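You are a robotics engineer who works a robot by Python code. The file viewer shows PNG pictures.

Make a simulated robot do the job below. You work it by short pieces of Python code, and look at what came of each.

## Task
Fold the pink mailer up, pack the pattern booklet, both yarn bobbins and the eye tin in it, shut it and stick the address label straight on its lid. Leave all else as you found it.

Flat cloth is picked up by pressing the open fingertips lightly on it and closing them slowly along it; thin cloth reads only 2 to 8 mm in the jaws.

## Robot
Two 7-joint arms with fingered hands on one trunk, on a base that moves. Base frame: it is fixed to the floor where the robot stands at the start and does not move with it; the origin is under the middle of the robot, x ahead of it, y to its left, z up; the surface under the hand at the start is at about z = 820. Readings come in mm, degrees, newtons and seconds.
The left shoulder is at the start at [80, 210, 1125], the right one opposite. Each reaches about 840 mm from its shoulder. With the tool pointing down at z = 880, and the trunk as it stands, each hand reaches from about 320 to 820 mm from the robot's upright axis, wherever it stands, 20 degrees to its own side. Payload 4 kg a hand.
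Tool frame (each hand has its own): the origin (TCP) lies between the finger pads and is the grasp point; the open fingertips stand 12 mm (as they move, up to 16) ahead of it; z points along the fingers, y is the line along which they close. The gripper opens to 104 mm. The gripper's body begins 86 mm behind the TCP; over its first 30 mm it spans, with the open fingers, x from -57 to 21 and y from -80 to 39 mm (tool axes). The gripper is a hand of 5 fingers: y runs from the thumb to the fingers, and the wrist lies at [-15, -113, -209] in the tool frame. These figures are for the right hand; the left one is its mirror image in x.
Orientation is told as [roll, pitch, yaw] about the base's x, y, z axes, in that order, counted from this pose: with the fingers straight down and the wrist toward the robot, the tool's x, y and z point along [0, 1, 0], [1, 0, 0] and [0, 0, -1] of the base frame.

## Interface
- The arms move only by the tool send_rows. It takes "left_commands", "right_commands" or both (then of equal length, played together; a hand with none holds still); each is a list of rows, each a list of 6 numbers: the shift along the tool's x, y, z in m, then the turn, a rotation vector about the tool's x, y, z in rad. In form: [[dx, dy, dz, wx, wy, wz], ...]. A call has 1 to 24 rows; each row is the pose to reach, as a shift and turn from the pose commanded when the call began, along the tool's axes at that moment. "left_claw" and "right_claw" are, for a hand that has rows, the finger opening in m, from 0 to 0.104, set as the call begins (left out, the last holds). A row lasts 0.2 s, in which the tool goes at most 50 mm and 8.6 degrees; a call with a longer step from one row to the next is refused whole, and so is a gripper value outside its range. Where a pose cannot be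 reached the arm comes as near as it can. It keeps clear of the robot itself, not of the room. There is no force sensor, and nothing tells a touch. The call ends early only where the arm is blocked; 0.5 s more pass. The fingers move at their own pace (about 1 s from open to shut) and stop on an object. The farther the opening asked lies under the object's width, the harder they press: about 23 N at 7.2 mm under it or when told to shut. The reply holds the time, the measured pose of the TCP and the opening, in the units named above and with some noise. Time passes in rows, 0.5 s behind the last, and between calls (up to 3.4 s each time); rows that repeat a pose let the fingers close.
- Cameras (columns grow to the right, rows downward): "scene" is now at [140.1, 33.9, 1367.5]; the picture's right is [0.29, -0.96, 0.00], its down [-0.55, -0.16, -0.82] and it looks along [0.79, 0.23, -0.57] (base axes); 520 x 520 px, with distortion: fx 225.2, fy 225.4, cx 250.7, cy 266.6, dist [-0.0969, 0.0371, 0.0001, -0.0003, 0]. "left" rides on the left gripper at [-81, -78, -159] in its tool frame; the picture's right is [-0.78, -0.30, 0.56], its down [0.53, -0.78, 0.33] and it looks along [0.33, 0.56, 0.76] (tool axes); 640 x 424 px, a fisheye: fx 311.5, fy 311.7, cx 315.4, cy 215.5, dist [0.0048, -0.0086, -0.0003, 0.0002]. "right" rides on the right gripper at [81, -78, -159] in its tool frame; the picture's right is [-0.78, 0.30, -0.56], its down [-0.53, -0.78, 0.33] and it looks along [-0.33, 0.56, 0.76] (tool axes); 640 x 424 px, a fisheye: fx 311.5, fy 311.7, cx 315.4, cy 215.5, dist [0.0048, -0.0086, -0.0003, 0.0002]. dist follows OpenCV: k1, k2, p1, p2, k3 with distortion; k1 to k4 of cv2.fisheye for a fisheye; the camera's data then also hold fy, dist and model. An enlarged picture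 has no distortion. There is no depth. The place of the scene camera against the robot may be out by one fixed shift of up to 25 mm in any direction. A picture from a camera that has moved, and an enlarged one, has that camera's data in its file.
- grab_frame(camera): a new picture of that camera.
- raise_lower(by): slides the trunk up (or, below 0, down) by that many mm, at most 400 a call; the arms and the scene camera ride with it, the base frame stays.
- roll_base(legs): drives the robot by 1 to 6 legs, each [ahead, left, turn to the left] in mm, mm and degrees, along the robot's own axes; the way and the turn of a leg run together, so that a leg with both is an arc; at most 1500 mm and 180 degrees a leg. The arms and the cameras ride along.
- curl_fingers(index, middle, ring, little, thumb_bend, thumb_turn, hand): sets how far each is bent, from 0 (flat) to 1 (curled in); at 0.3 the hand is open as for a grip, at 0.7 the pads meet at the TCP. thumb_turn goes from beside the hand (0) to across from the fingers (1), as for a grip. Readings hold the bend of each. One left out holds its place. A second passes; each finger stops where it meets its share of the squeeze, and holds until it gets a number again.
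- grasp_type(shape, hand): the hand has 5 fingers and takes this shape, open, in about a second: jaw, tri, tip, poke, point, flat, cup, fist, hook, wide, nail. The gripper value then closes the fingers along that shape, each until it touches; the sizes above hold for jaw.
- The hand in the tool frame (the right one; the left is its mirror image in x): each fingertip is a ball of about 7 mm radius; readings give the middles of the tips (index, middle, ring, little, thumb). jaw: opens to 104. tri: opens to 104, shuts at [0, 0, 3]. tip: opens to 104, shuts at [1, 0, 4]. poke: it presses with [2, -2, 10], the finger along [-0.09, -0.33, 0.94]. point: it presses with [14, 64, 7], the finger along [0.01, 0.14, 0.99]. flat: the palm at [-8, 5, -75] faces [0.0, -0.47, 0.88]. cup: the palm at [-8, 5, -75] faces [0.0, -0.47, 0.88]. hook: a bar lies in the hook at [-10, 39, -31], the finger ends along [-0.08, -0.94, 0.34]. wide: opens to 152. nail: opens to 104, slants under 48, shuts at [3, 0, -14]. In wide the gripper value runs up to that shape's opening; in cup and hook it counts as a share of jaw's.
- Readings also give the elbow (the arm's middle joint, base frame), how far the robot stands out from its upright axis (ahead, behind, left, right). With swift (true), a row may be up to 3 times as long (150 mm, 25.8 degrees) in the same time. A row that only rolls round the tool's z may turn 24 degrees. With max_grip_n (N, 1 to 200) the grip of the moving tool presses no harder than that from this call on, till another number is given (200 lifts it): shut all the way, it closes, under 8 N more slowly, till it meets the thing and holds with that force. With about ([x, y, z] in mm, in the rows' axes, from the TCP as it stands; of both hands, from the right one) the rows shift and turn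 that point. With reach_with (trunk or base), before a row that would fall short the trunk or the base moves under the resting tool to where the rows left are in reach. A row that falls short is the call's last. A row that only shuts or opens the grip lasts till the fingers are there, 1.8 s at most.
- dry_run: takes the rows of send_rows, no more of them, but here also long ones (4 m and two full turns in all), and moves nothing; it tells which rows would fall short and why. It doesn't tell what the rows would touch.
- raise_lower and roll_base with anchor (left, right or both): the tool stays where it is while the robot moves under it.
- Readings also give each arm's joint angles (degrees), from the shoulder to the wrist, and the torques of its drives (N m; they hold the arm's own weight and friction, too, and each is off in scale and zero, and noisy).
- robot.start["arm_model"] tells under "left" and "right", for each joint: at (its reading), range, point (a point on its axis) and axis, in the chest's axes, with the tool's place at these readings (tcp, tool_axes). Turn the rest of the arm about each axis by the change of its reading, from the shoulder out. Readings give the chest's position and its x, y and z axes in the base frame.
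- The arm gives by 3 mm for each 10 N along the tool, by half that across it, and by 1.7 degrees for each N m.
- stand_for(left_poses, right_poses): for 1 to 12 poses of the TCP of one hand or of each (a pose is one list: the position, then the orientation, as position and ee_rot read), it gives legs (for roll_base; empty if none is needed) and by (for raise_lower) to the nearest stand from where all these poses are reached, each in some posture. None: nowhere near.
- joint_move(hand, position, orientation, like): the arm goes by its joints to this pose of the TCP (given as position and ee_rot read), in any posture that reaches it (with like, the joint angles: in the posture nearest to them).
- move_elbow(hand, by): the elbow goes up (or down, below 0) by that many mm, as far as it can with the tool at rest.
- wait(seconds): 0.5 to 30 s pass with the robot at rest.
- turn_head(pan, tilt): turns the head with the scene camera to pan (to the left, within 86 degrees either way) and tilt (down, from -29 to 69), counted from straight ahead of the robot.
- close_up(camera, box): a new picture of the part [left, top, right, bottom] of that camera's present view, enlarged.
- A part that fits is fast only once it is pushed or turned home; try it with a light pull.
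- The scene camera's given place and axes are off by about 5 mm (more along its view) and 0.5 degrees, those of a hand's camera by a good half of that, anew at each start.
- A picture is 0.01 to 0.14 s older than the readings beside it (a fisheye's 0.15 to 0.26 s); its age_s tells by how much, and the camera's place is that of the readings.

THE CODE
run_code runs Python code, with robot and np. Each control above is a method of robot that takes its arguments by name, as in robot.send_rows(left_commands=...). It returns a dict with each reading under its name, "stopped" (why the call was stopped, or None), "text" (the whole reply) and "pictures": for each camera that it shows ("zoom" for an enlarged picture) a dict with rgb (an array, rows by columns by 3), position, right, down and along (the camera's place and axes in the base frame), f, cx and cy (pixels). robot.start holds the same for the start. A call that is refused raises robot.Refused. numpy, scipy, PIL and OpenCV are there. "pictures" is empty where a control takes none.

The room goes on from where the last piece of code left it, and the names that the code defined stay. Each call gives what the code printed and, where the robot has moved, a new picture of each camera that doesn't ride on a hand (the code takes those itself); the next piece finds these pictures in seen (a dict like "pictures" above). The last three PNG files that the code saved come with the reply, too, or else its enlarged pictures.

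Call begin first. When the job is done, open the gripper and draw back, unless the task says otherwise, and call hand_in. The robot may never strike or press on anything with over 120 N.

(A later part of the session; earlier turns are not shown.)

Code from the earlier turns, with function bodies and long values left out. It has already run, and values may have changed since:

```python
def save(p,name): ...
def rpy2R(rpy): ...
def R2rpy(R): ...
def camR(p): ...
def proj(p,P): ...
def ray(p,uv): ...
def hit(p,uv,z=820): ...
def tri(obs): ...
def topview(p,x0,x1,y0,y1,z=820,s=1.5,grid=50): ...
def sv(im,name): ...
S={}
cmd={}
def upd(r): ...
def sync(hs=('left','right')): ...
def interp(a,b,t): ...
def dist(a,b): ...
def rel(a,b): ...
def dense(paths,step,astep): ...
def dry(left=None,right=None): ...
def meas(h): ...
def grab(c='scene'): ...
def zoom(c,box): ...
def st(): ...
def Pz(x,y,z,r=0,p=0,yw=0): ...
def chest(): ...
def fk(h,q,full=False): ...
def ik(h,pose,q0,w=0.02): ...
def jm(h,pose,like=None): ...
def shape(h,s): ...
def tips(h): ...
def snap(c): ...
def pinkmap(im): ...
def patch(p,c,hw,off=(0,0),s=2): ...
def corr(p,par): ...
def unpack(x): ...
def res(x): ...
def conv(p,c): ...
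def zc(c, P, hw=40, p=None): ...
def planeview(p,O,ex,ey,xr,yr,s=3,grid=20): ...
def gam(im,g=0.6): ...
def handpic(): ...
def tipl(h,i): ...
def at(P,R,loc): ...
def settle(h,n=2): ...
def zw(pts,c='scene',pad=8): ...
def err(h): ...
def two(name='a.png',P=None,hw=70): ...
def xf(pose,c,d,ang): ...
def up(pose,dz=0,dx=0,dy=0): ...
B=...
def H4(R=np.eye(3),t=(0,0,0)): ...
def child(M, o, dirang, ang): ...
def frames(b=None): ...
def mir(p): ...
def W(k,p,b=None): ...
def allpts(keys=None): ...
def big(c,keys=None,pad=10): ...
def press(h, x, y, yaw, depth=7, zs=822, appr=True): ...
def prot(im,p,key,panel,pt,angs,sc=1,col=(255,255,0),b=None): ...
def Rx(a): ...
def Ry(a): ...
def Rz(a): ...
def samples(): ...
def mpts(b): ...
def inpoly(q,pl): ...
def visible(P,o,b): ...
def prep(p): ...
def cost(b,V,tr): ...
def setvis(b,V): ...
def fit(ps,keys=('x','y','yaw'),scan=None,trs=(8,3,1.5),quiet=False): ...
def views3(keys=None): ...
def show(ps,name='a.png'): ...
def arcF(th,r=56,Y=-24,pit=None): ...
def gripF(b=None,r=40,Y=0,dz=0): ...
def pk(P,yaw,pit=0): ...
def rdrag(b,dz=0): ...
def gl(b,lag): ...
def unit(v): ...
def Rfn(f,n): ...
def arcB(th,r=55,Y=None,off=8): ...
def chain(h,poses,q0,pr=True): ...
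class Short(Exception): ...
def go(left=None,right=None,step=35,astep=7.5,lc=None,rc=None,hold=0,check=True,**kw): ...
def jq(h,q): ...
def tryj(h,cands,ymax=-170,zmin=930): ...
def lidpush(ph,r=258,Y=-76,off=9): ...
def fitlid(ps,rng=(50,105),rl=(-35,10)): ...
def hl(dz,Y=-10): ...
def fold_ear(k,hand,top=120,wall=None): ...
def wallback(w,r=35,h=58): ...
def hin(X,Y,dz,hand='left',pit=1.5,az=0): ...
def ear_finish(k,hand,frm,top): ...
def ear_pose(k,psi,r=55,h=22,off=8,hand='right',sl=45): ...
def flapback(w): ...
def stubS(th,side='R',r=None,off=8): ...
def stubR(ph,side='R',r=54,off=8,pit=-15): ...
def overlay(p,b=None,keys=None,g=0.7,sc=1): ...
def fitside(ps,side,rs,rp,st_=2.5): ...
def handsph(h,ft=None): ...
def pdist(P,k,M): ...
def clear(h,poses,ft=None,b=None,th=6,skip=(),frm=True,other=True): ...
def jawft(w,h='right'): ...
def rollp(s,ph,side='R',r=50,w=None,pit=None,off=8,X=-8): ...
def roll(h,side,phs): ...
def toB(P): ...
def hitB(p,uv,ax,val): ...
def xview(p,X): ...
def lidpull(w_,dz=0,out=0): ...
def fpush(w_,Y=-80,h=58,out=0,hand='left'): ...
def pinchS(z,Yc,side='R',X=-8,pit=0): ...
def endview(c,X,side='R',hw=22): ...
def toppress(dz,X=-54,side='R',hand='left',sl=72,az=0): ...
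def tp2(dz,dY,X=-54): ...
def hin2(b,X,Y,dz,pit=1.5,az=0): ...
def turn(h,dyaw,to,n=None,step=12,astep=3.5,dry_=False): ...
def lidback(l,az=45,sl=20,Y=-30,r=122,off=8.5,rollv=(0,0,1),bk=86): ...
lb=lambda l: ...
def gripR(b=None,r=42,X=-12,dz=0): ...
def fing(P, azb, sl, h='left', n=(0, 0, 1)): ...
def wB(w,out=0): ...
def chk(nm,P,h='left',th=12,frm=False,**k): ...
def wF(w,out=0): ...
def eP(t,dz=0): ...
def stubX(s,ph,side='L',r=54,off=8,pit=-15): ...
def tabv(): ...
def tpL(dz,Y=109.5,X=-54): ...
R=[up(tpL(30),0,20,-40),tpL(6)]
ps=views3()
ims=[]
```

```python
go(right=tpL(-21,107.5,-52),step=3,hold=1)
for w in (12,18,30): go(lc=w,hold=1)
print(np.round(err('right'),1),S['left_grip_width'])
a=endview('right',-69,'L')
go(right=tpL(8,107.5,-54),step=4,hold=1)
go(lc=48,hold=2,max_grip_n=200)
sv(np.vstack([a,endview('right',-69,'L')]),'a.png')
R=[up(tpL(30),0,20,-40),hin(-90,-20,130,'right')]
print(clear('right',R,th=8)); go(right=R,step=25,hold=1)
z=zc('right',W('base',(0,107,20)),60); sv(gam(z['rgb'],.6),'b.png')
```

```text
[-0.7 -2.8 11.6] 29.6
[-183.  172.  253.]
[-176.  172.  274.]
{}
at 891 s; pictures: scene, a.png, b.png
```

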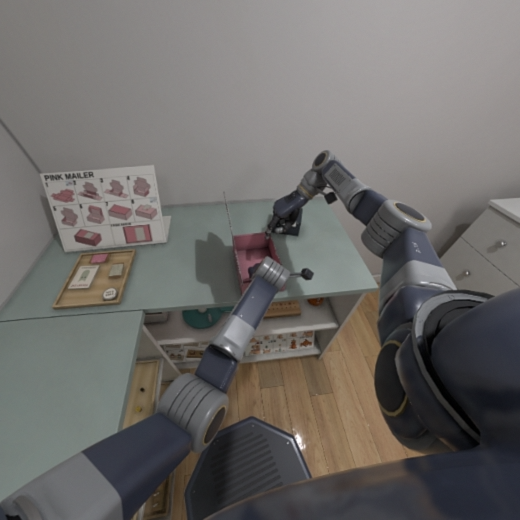

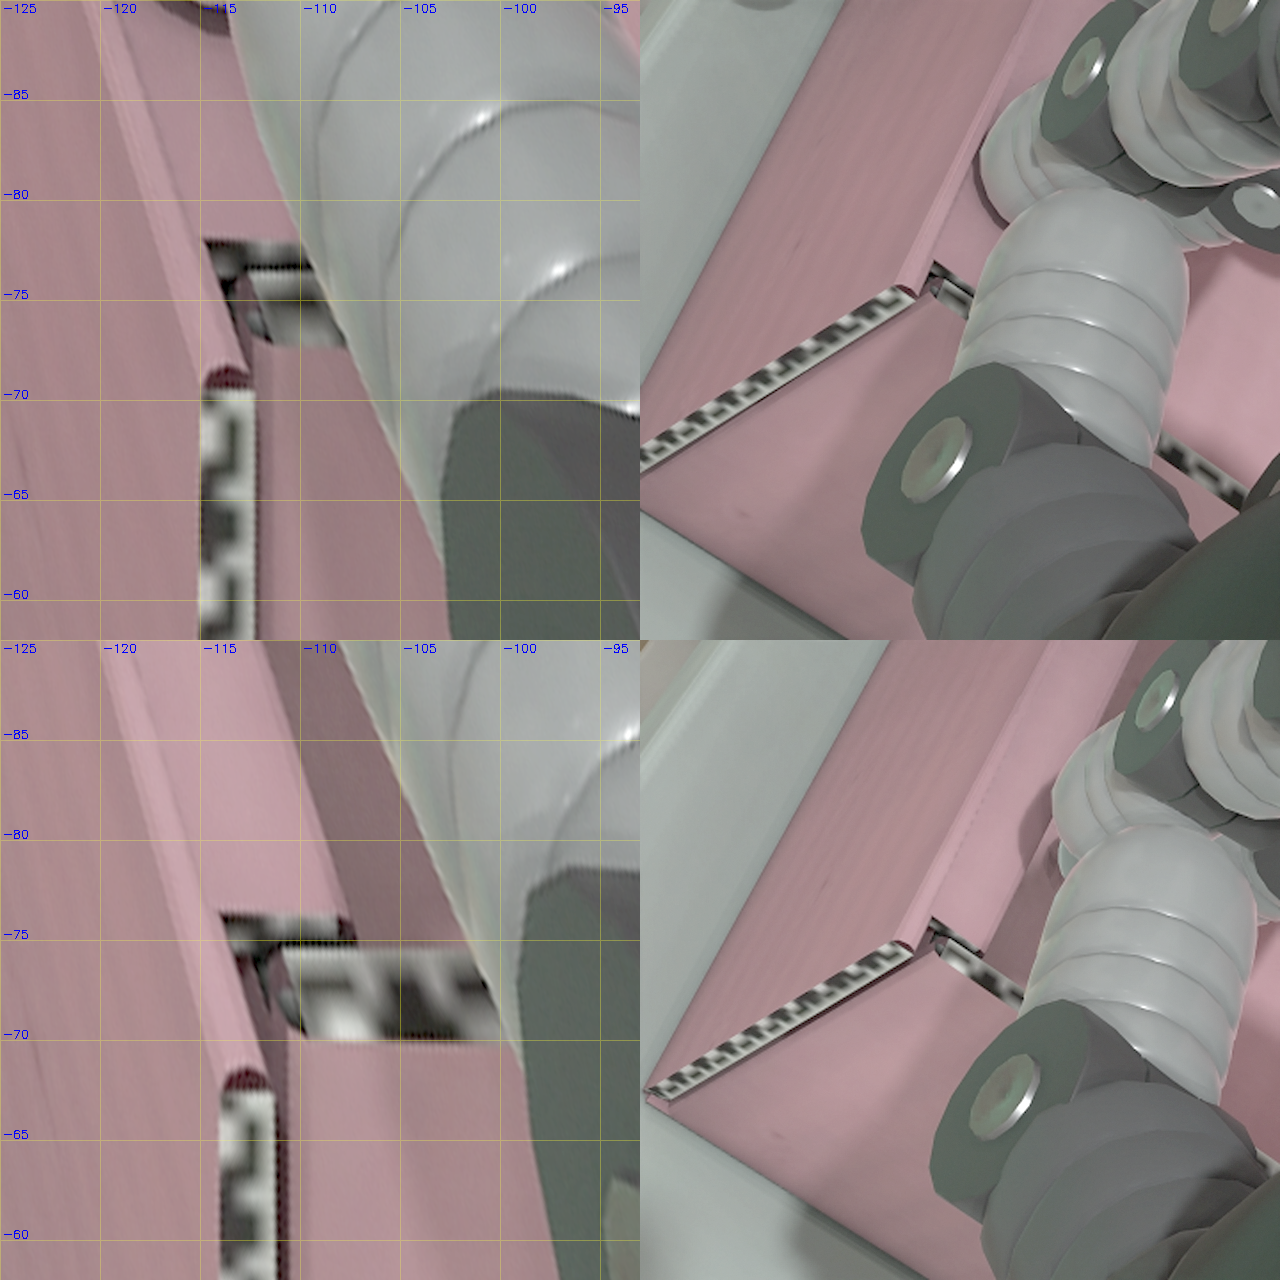

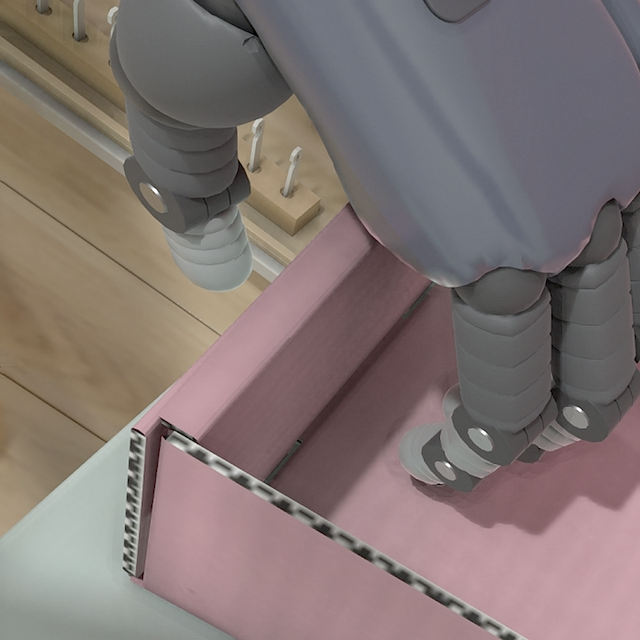

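```python
B.update(sL=90,aL=90,bL=90,eBL=90,eFL=90)
L=[up(cmd['left'],70,-5,0),up(cmd['left'],90,-130,0)]
print(clear('left',L,th=8)); go(left=L,step=30)
shape('left','point'); shape('right','jaw'); go(lc=0,rc=50,hold=2)
ps=views3(); fit(ps,scan={'F':(80,98),'Bk':(80,98),'lid':(-14,4)})
R=[hin(-5,0,100,'right'),hin(-3,0,0,'right')]
print(clear('right',R,th=8)); print(dry(right=R)[:200])
def dpose(k,psi,lid=None,r=39,h=37,off=9,sl=25,hand=None,az=None):
    sg=1 if k=='dL' else -1; hand=hand or ('left' if k=='dL' else 'right')
    b={**B,k:psi}; 
    if lid is not None: b['lid']=lid
    az=np.interp(psi,[0,137],[-122,-92]) if az is None else az
    return fing(W(k,(r,-h*sg,-off),b),az*sg,sl,hand),b
PL=np.array(S['left_fingertips'][0]); print(PL)
chk('dL',[dpose('dL',t) for t in (0,30,60,90,115,137)],th=10)
```

```text
{}
{'x': 655.7, 'y': -119.0, 'yaw': 94.4, 'F': 92.1, 'Bk': 90.6, 'lid': -5.6}
{'base': (0, 'tip1', 1), 'table': (2, 'tip1', 1)}
every row is in reach
right fingertips at the last pose, as now bent (base frame): [[652.0, -3.0, 830.0], [669.0, 0.0, 830.0], [686.0, 4.0, 834.0], [699.0, 9.0, 845.0], [672.0, -65.0, 832.0]]
[-13.7  61.9   0.5]
dL {'dL': (1, 'tip0', 4)} left hand would fall short: row 1 (row 1: joint 5 at its end (1 is at the shoulder); short by 49.0 mm and 16.0 degrees; another posture of the arm rea
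at 898 s; pictures: scene, 1450_zoom.png
```

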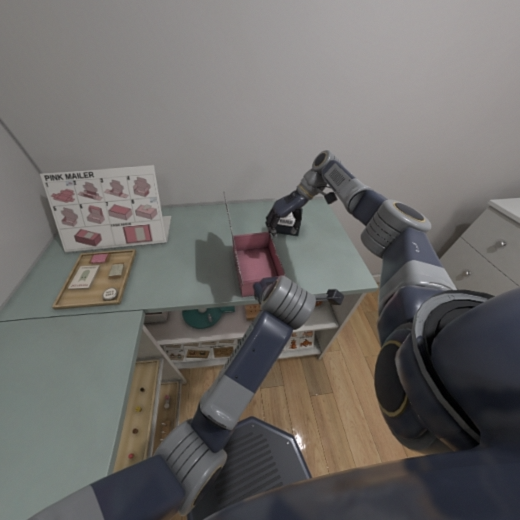

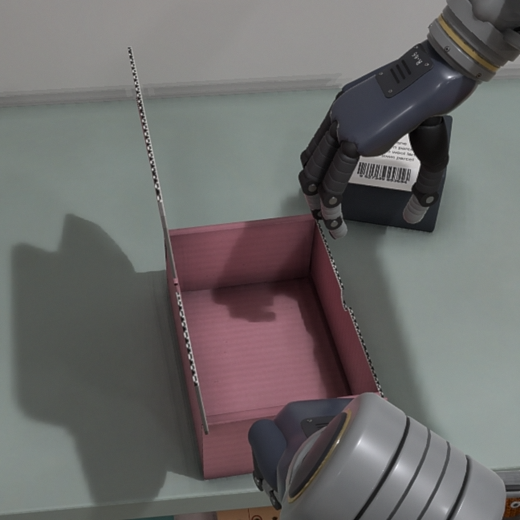

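```python
go(left=up(cmd['left'],40,-40,110),step=40)
go(right=R,step=30); go(right=hin(-3,0,-12,'right'),step=5,hold=1)
st()
tgt=up(dpose('dL',-10)[0],60,-110,70); print(np.round(tgt[0]),np.round(R2rpy(tgt[1])))
for h in ('left',): print([j['range'] for j in robot.start['arm_model'][h]['joints']] if 'joints' in robot.start['arm_model'][h] else robot.start['arm_model'][h])
```

```text
left [374.5 -24.5 975.1] [ 0.1 -0.3 -1.6] w 0.0 point err [-1.5 -2.1  1.6] 0.3 q [-63, 26, 11, 109, 154, 102, -158] elb [ 93. 102. 959.]
right [ 653.5 -124.8  835.2] [ 0.4  0.2 94.5] w 49.5 jaw err [-2.4 -2.8 13.2] 1.4 q [31, 68, -82, 25, 112, -74, -95] elb [ 396. -307. 1123.]
[363.  64. 952.] [  0. -38. -28.]
{'at': [-97.17, -66.5, 146.04, 120.67, 76.93, -114.29, 15.43], 'range': [[-107.0, 107.0], [-66.0, 124.0], [-147.0, 147.0], [2.0, 147.0], [-164.0, 164.0], [-115.0, 115.0], [-172.0, 172.0]], 'point': [[77.3, 208.3, 70.6], [77.4, 208.4, 0.6], [87.8, 290.3, -35.2], [100.2, 476.4, -133.8], [135.5, 434.7, -52.4], [227.7, 385.2, 122.7], [270.0, 385.2, 66.9]], 'axis': [[-0.0023, -0.0014, 1.0], [-0.9922, 0.1248, -0.0021], [-0.1153, -0.9104, 0.3972], [0.7963, -0.3238, -0.5109], [-0.4519, 0.243, -0.8583], [-0.2115, -0.9639, -0.1615], [-0.604, -0.001, 0.797]], 'slides': [False, False, False, False, False, False, False], 'tcp': [341.8, 370.4, -86.2], 'tool_axes': [[-0.0005, 1.0, 0.0009], [1.0, 0.0005, 0.0028], [0.0028, 0.0009, -1.0]]}
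at 902 s; pictures: scene
```

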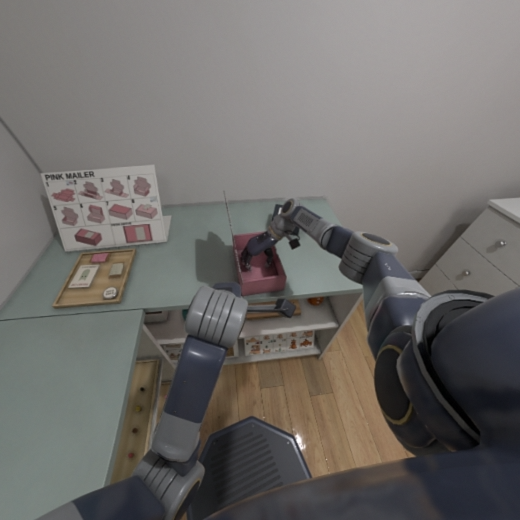

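```python
def jpath(h,q,n=9,q0=None):
    q0=np.array(S[h+'_joint angles'] if q0 is None else q0); q=np.array(q,float)
    return np.array([fk(h,q0+(q-q0)*t)[0] for t in np.linspace(0,1,n)])
mid=Pz(400,190,1080,0,-50,-10)
print(dry(left=[mid])[:200])
q,e=ik('left',mid,S['left_joint angles']); print(np.round(q),e)
q2,e=ik('left',mid,[10,20,-50,115,-10,-40,40]); print(np.round(q2),e)
print(np.round(jpath('left',q2,q0=q)))
```

```text
left hand would fall short: row 1 (row 1: joint 5 at its end (1 is at the shoulder); short by 127.0 mm and 27.0 degrees; another posture of the arm reaches the last pose; with reach_with the robot loo
[ -91.  -54.   65.  134.  164.   26. -117.] 0.05084169109167194
[ 23. -10. -16. 134.  45. -49. -39.] 0.04472613926383322
[[ 400.  190. 1080.]
 [ 384.  196. 1079.]
 [ 371.  189. 1084.]
 [ 363.  173. 1094.]
 [ 361.  156. 1104.]
 [ 366.  142. 1111.]
 [ 377.  140. 1110.]
 [ 390.  154. 1099.]
 [ 400.  190. 1080.]]
at 902 s; pictures: scene
```

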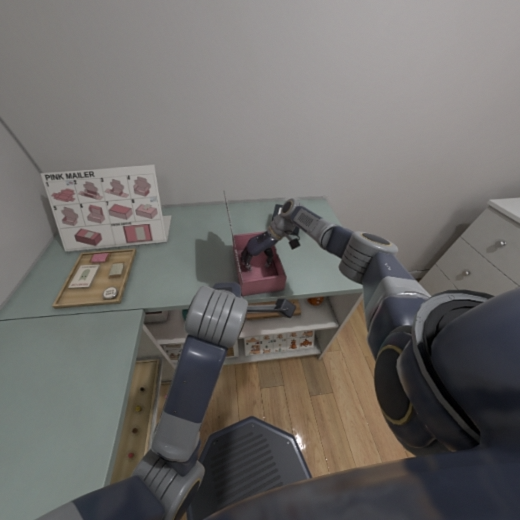

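```python
for qt in ([23,-10,-16,134,45,-49,-39],[20,15,-50,125,20,-45,10]):
    P=jpath('left',qt); print(np.round(P).tolist())
    q0=np.array(S['left_joint angles']); 
    print([np.round(fk('left',q0+(np.array(qt)-q0)*t,True)[2][3]).tolist() for t in np.linspace(0,1,5)])
print(np.round(W('dL',(64,-100))),np.round(W('tuck',(67,90))))
```

```text
[[373.0, -27.0, 976.0], [458.0, 63.0, 1028.0], [493.0, 150.0, 1106.0], [487.0, 205.0, 1186.0], [463.0, 217.0, 1242.0], [443.0, 201.0, 1259.0], [433.0, 180.0, 1230.0], [424.0, 176.0, 1166.0], [400.0, 192.0, 1084.0]]
[[92.0, 98.0, 958.0], [79.0, 154.0, 944.0], [40.0, 185.0, 936.0], [-7.0, 181.0, 936.0], [-42.0, 145.0, 944.0]]
[[373.0, -27.0, 976.0], [463.0, 36.0, 1055.0], [499.0, 90.0, 1164.0], [487.0, 105.0, 1268.0], [451.0, 75.0, 1331.0], [423.0, 23.0, 1337.0], [416.0, -19.0, 1290.0], [428.0, -23.0, 1212.0], [442.0, 19.0, 1128.0]]
[[92.0, 98.0, 958.0], [108.0, 141.0, 953.0], [105.0, 183.0, 949.0], [88.0, 216.0, 946.0], [61.0, 236.0, 943.0]]
[484. -53. 994.] [ 559.  -38. 1100.]
at 902 s; pictures: none, as the robot has not moved
```

```python
try: go(left=up(cmd['left'],10,-15,35),step=40)
except Short as e: print(e)
jq('left',[23,-10,-16,134,45,-49,-39]); sync(['left']); st()
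d0=dpose('dL',-14)[0]
A=[up(d0,40,-90,60),up(d0,0,-30,20),d0]
print(clear('left',A,th=12)); print(dry(left=A+[dpose('dL',t)[0] for t in (0,30,60,90,115,137)])[:300])
ps=views3(); fit(ps,scan={'lid':(-14,4)}); show(ps)
```

```text
left [ 400.2  192.4 1084.6] [  1.8 -50.4 -11.1] w 0.0 point err [0. 0. 0.] 0.0 q [-93, -57, 65, 135, -20, -29, 68] elb [ -54.  435. 1079.]
right [ 652.3 -123.5  834.8] [ 0.1  0.2 94.4] w 50.8 jaw err [-3.6 -1.5 12.8] 1.3 q [31, 69, -82, 25, 112, -74, -94] elb [ 395. -308. 1119.]
{'dL': (10, 'tip0', 2)}
every row is in reach
left fingertips at the last pose, as now bent (base frame): [[580.0, -4.0, 936.0], [487.0, 3.0, 937.0], [480.0, 17.0, 940.0], [474.0, 28.0, 943.0], [540.0, -16.0, 937.0]]
{'x': 656.1, 'y': -119.1, 'yaw': 94.2, 'lid': -6.1}
at 910 s; pictures: scene, a.png
```

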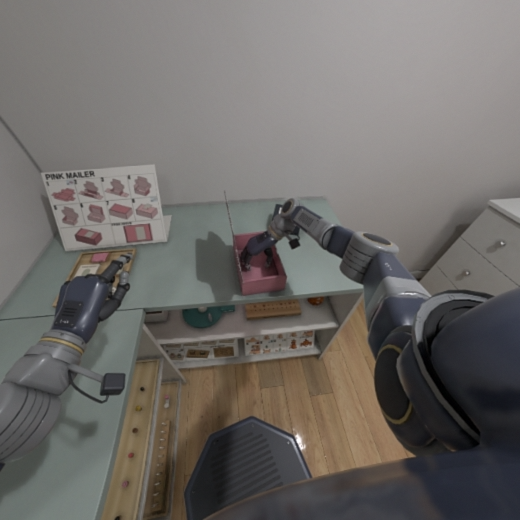

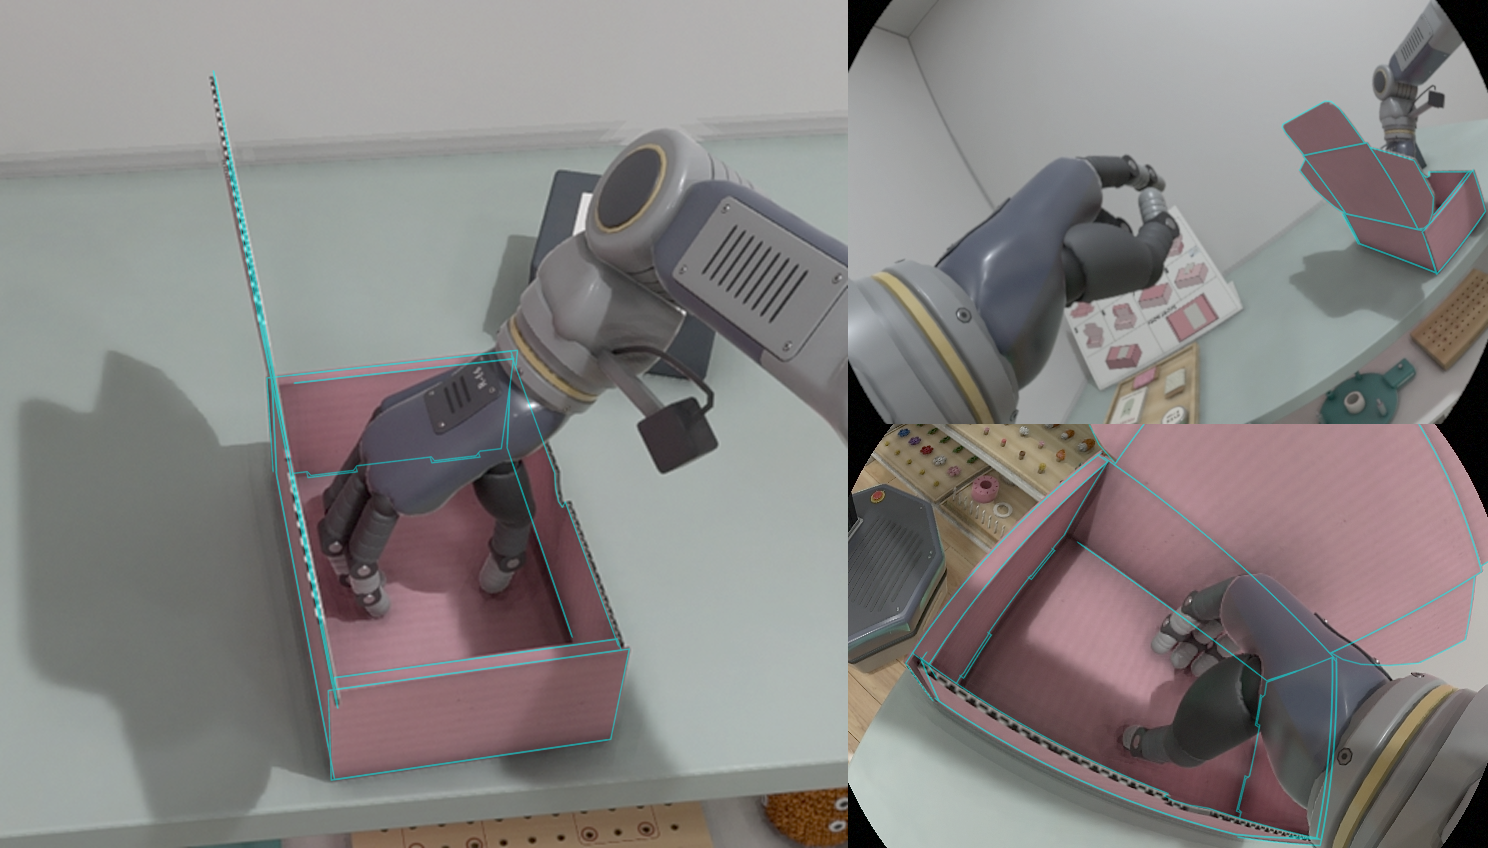

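```python
def fit2(ps,k1,r1,k2,r2,s1=3,s2=4):
    V=[prep(p) for p in ps]; best=[]
    for a in np.arange(r1[0],r1[1]+.1,s1):
        for l in np.arange(r2[0],r2[1]+.1,s2):
            bb={**B,k1:a,k2:l}; setvis(bb,V); best.append((cost(bb,V,2.5),float(a),float(l)))
    best.sort(); _,a,l=best[0]; B.update({k1:a,k2:l}); fit(ps,keys=('x','y','yaw',k1,k2),trs=(3,1.5))
go(left=A,step=35,hold=1)
go(left=[dpose('dL',t,lid=-6+t*0.1)[0] for t in np.arange(-5,46,10)],step=6,hold=1)
ps=views3(); fit2(ps,'lid',(-10,26),'dL',(10,58)); show(ps); st()
```

```text
{'x': 656.5, 'y': -119.5, 'yaw': 94.3, 'lid': 3.6, 'dL': 45.8}
left [476.  -53.1 893.9] [ -0.4 -38.6 -17.6] w 0.0 point err [ 2.1 -1.8 -0.1] 0.5 q [-102, 8, 61, 92, -28, -22, 21] elb [  3. 155. 934.]
right [ 654.4 -123.8  834. ] [ 0.   0.2 94.3] w 48.9 jaw err [-1.5 -1.8 12. ] 1.3 q [31, 68, -82, 25, 112, -73, -95] elb [ 394. -308. 1122.]
at 915 s; pictures: scene, a.png
```

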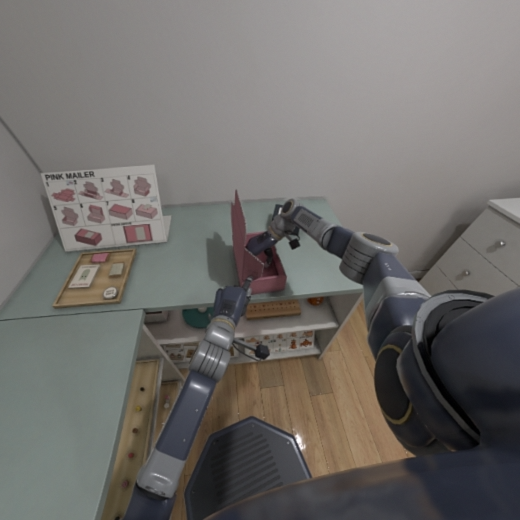

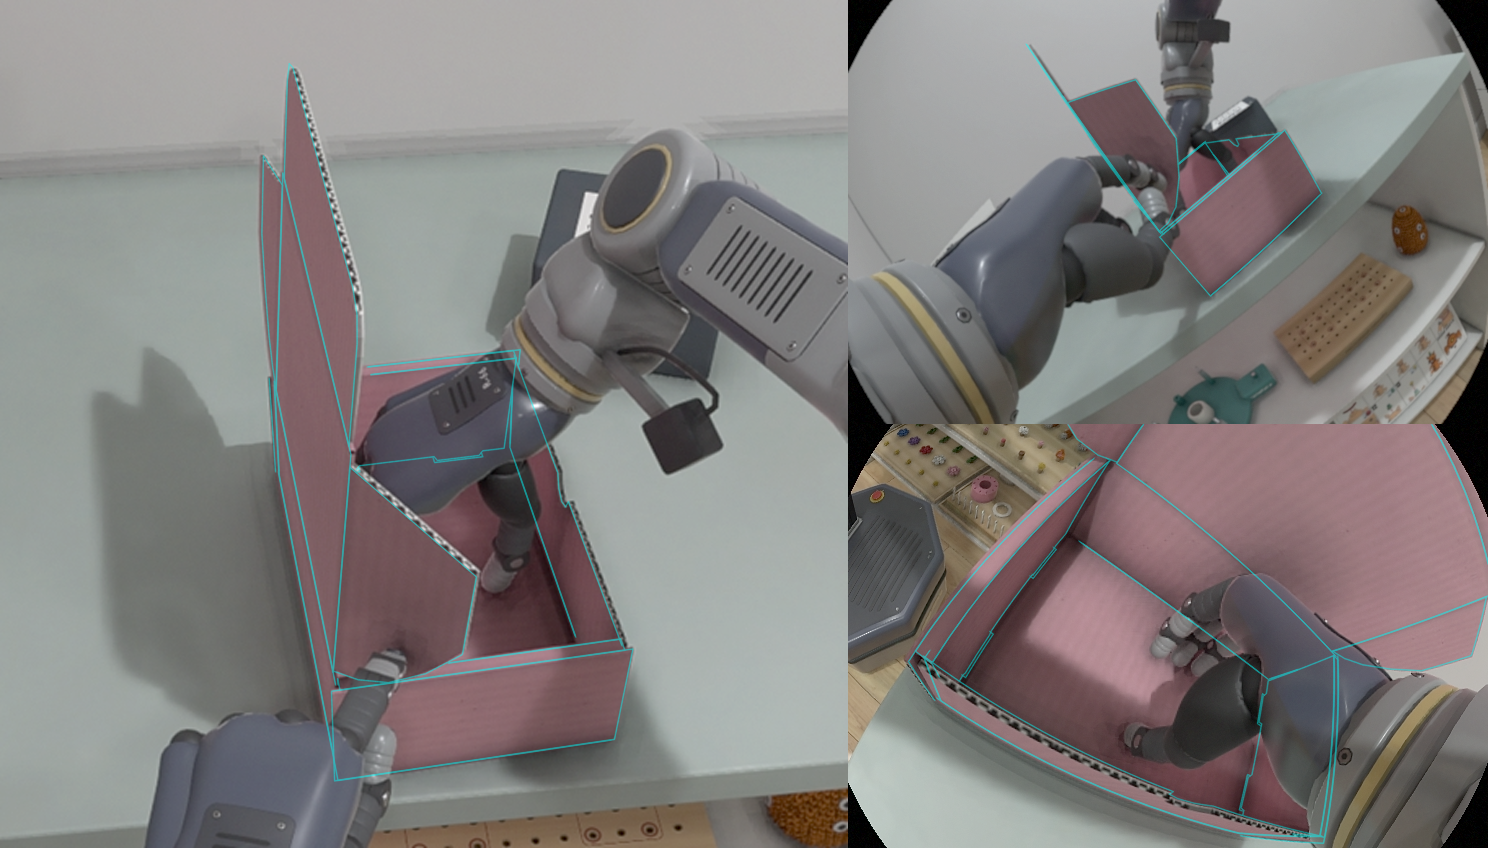

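```python
go(left=[dpose('dL',t,lid=1)[0] for t in np.arange(55,101,9)],step=6,hold=1)
ps=views3(); fit2(ps,'lid',(-14,14),'dL',(84,116)); l=B['lid']; show(ps,'b.png')
go(left=[dpose('dL',t,lid=l-(t-100)*0.15)[0] for t in np.arange(106,131,6)],step=5,hold=1)
ps=views3(); fit2(ps,'lid',(-26,8),'dL',(108,146)); show(ps); st()
```

```text
{'x': 657.2, 'y': -119.0, 'yaw': 94.6, 'lid': 1.2, 'dL': 101.2}
{'x': 656.6, 'y': -119.1, 'yaw': 94.5, 'lid': -3.4, 'dL': 129.6}
left [521.2 -77.6 896.5] [  0.  -38.7   1.1] w 96.3 point err [ 0.2 -1.1  1.2] 0.5 q [-89, 25, 46, 75, -77, -34, 63] elb [ 40.  75. 957.]
right [ 653.6 -122.6  834.4] [-0.2 -0.1 94.3] w 49.7 jaw err [-2.3 -0.6 12.4] 1.6 q [31, 68, -82, 25, 112, -73, -95] elb [ 394. -308. 1122.]
at 920 s; pictures: scene, b.png, a.png
```

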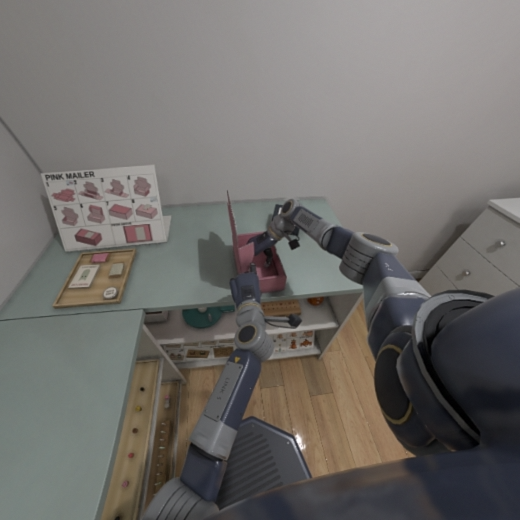

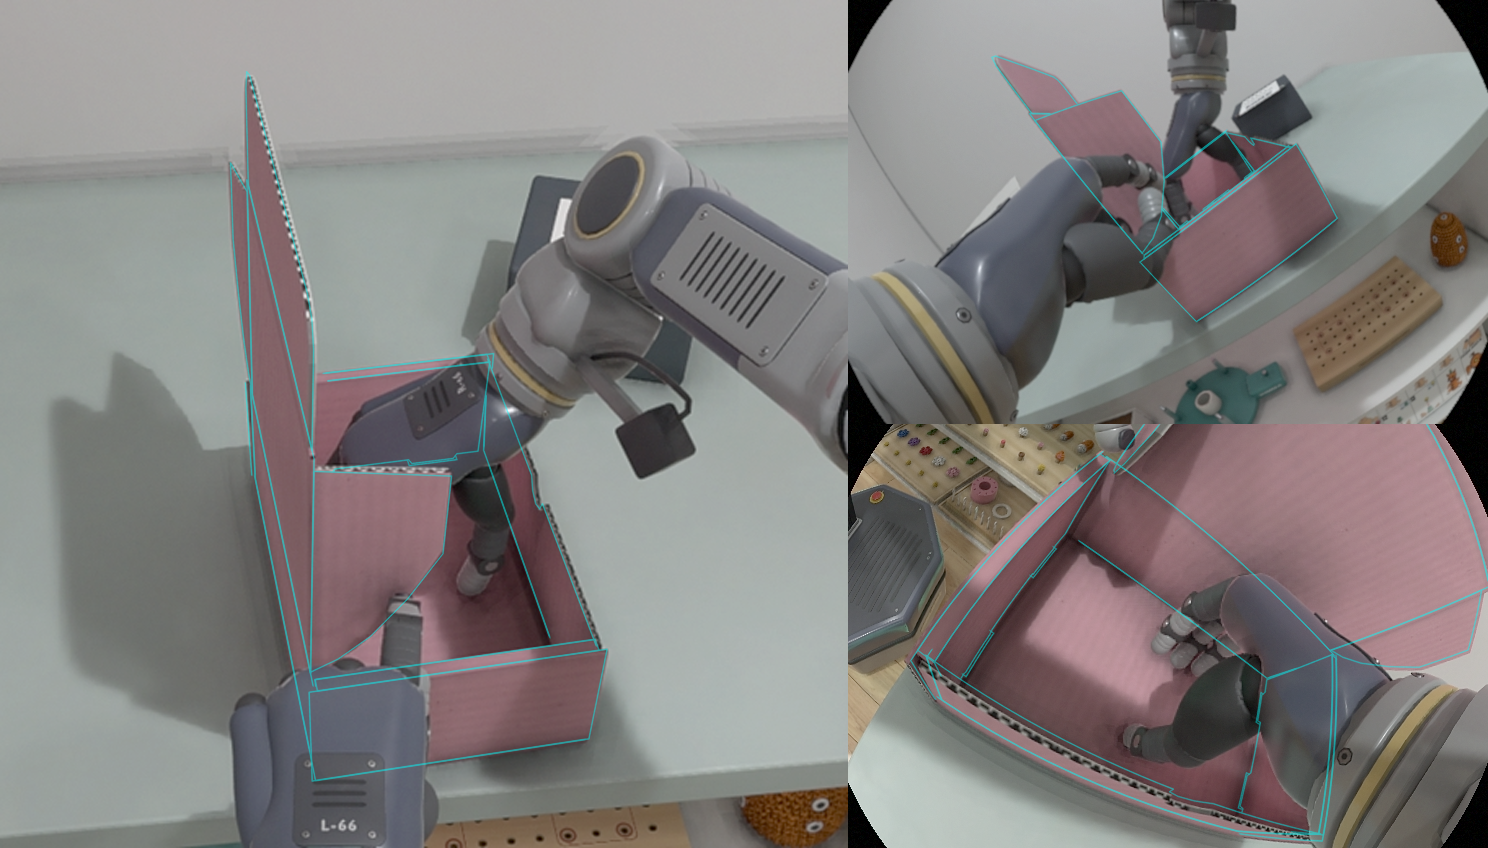

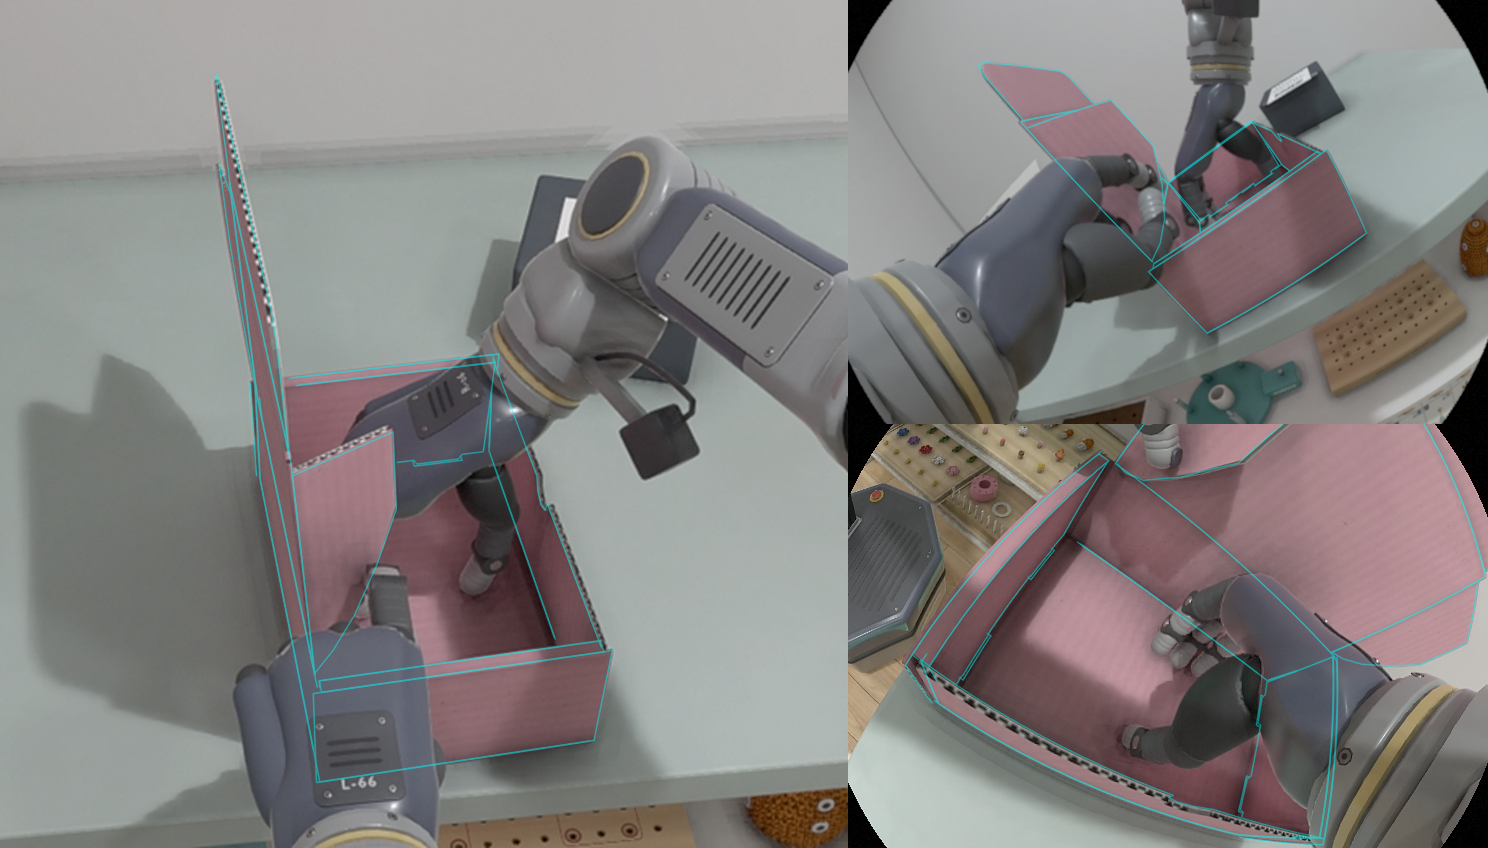

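```python
go(left=[dpose('dL',t,lid=-4-(t-130)*0.15,r=38,h=39)[0] for t in (134,138,142)],step=4,hold=1)
ps=views3(); fit2(ps,'lid',(-20,4),'dL',(126,154))
go(left=[dpose('dL',t,lid=-4)[0] for t in (130,115,100,85,72)],step=12,hold=1)
go(left=up(cmd['left'],10,-50,0),step=25,hold=1)
ps=views3(); fit2(ps,'lid',(-20,8),'dL',(76,120)); show(ps)
```

```text
{'x': 656.7, 'y': -120.1, 'yaw': 94.4, 'lid': -8.4, 'dL': 139.4}
{'x': 656.3, 'y': -119.5, 'yaw': 94.2, 'lid': -6.0, 'dL': 96.4}
at 925 s; pictures: scene, a.png
```

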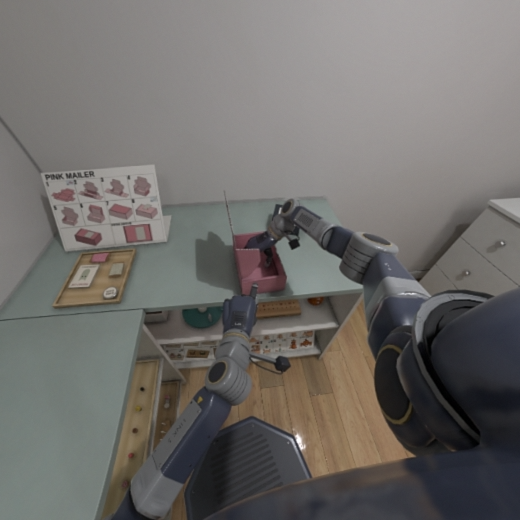

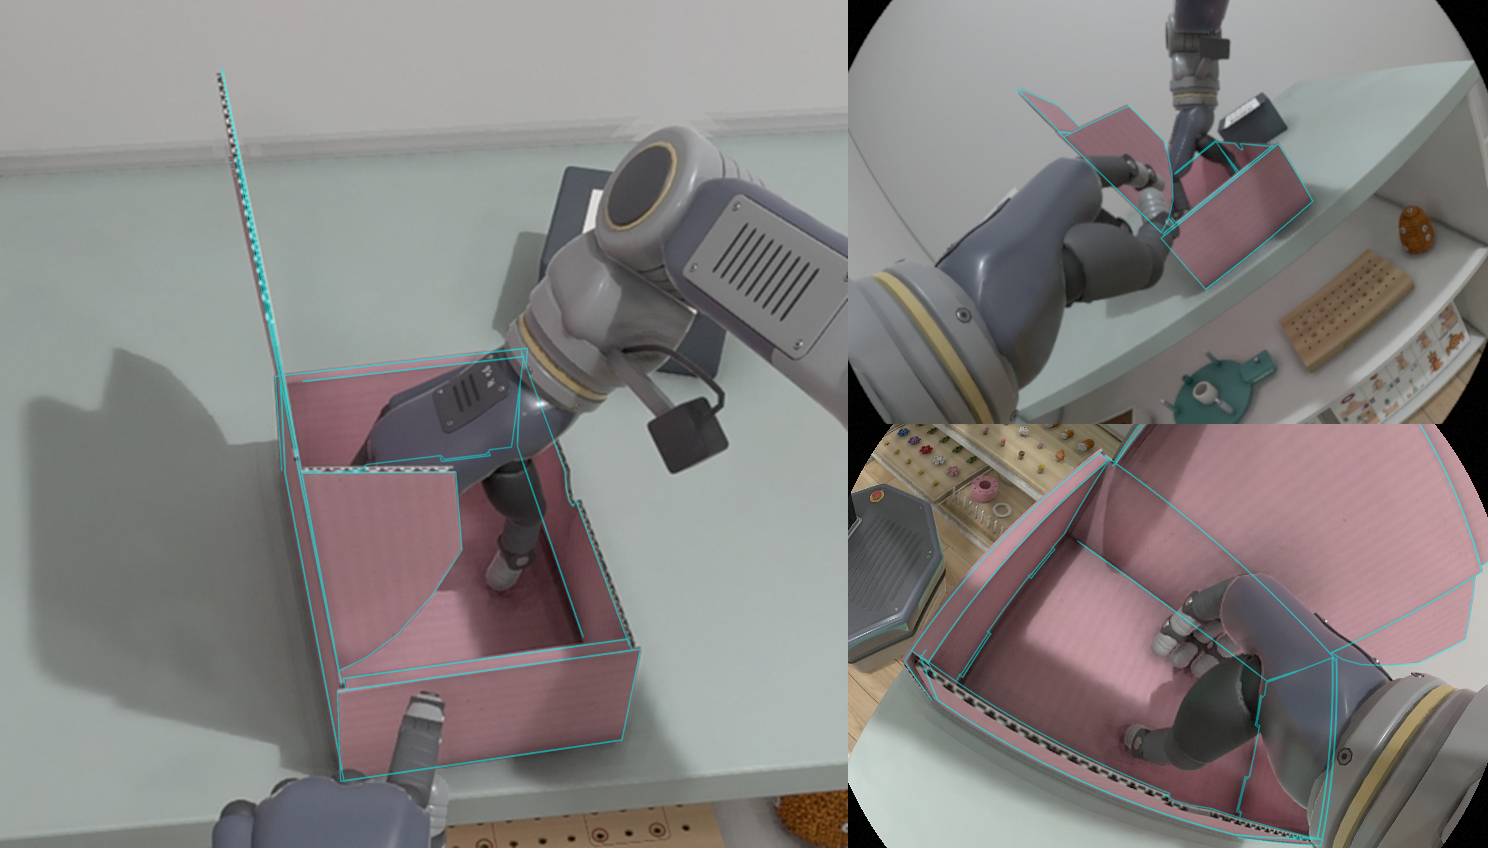

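```python
def dP(t,dz=0): b={**B,'dL':t}; return up(fing(W('dL',(52,-98,9.5),b),-72,62),dz),b
chk('d',[dP(106,30),dP(106),dP(87)])
P=[up(dP(106,45)[0],0,-90,0),dP(106,35)[0],dP(106)[0]]; c_=clear('left',P,th=6); print(c_, dry(left=P)[:150])
if set(c_)<= {'dL'}:
    go(left=P,step=25,hold=1)
    go(left=dP(87)[0],step=4,hold=1)
    ps=views3(); fit2(ps,'lid',(-14,4),'dL',(76,104))
    go(left=[dP(104)[0],dP(104,35)[0],up(dP(104,45)[0],0,-110,20)],step=20,hold=1)
    ps=views3(); fit2(ps,'lid',(-14,4),'dL',(76,104)); show(ps); st()
```

```text
d {'dL': (2, 'tip0', 1)} every row is in reach
{} every row is in reach
left fingertips at the last pose, as now bent (base frame): [[584.0, -12.0, 998.0], [510.0, -27.0, 1053.0], [501.0, -15.0, 1058.
{'x': 655.9, 'y': -120.9, 'yaw': 93.9, 'lid': -5.7, 'dL': 87.4}
{'x': 656.6, 'y': -119.3, 'yaw': 94.6, 'lid': -5.4, 'dL': 89.5}
left [ 401.7  -87.5 1040.7] [-0.1 -1.2 22. ] w 96.2 point err [ 1.  -2.   0.1] 0.2 q [-85, 52, 30, 88, -60, -102, 36] elb [  89.  -28. 1035.]
right [ 653.7 -122.1  835.7] [ 0.1  0.1 94.1] w 48.7 jaw err [-2.2 -0.1 13.7] 1.4 q [31, 68, -82, 25, 112, -73, -94] elb [ 397. -306. 1120.]
at 932 s; pictures: scene, a.png
```

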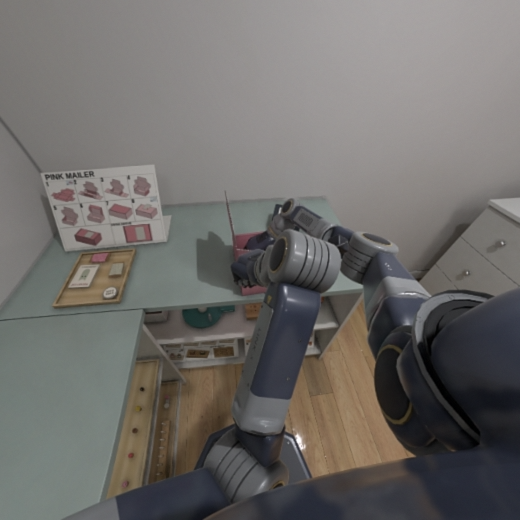

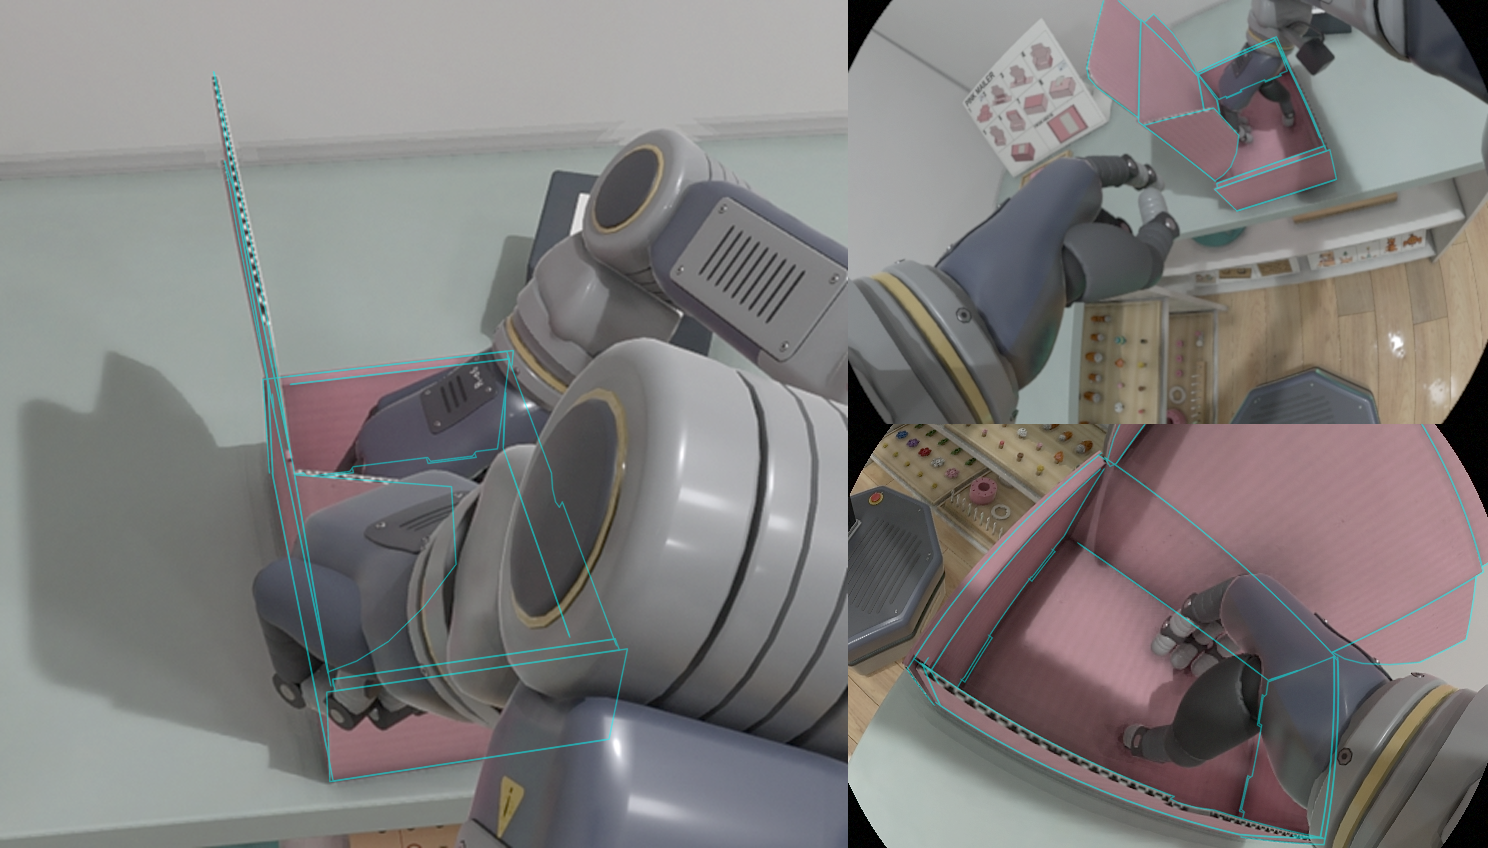

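```python
L=[Pz(370,60,1040,0,-20,5),Pz(400,260,1040,0,-30,0)]
print(clear('left',L,th=10)); go(left=L,step=45)
g=gripF(r=38,Y=0)
R=[hin(-3,0,10,'right'),hin(-12,0,95,'right'),up(g,72),g]
print(clear('right',R,th=8)); print(dry(right=R)[:200])
go(right=R[:3],rc=46,step=25,hold=1); go(right=g,step=25,hold=1)
go(rc=0,hold=3,max_grip_n=200)
go(right=up(cmd['right'],2),step=5)
for a,to in ((-90,(640,-70)),(-110,(640,-50)),(-130,(640,-50))): print(a,turn('right',a,to,dry_=True)[:160])
```

```text
{}
{'base': (-1, 'tip1', 0), 'table': (1, 'tip1', 0)}
every row is in reach
right fingertips at the last pose, as now bent (base frame): [[669.0, -73.0, 854.0], [684.0, -65.0, 854.0], [701.0, -61.0, 858.0], [714.0, -56.0, 870.0], [688.0, -131.0, 857.0]]
-90 every row is in reach
right fingertips at the last pose, as now bent (base frame): [[577.0, 7.0, 857.0], [580.0, -10.0, 860.0], [582.0, -27.0, 861.0], [585.0, -
-110 every row is in reach
right fingertips at the last pose, as now bent (base frame): [[575.0, 50.0, 857.0], [573.0, 33.0, 860.0], [569.0, 16.0, 861.0], [566.0, 2.
-130 every row is in reach
right fingertips at the last pose, as now bent (base frame): [[584.0, 71.0, 857.0], [576.0, 56.0, 860.0], [567.0, 42.0, 861.0], [559.0, 29
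at 942 s; pictures: scene
```

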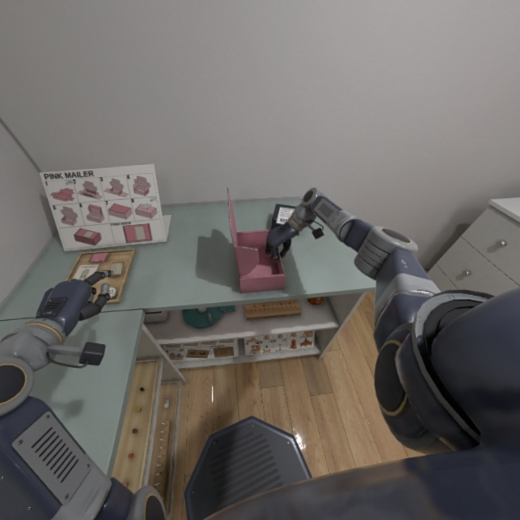

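```python
turn('right',-65,(645,-85)); B['yaw']-=6
ps=views3(); fit(ps,trs=(14,8,3,1.5))
turn('right',-65,(640,-40))
go(right=up(cmd['right'],-2),step=5)
go(rc=46,hold=3); go(right=up(cmd['right'],75,-10,10),step=30)
R=[Pz(470,-60,980,0,-15,-10),Pz(430,-280,1010,0,-25,10)]
print(clear('right',R,th=10)); go(right=R,step=45)
r=upd(robot.roll_base(legs=[[0,0,-18]])); print(r['stopped'],S['robot x, y, heading']); sync()
upd(robot.turn_head(pan=0,tilt=48))
ps=views3(); fit(ps,scan={'lid':(-14,4),'dL':(80,100),'F':(82,96)},trs=(14,8,3,1.5)); show(ps); st()
```

```text
{'x': 649.6, 'y': -93.2, 'yaw': 23.9}
{}
None [3.3, -36.2, 5.5]
{'x': 637.7, 'y': -43.2, 'yaw': -41.7, 'lid': -4.2, 'dL': 89.2, 'F': 88.4}
left [ 472.4  114.6 1036.9] [  0. -30. -18.] w 96.2 point err [-0.3 -0.1  0.2] 0.1 q [-52, 8, 64, 132, 22, -75, -24] elb [ 91. 133. 935.]
right [ 329.6 -405.5 1012.5] [ -0.  -24.5  -8.6] w 45.2 jaw err [-0.1 -0.3  0. ] 0.1 q [14, -8, 45, 138, 48, -83, -33] elb [  20. -219.  939.]
at 965 s; pictures: scene, a.png
```

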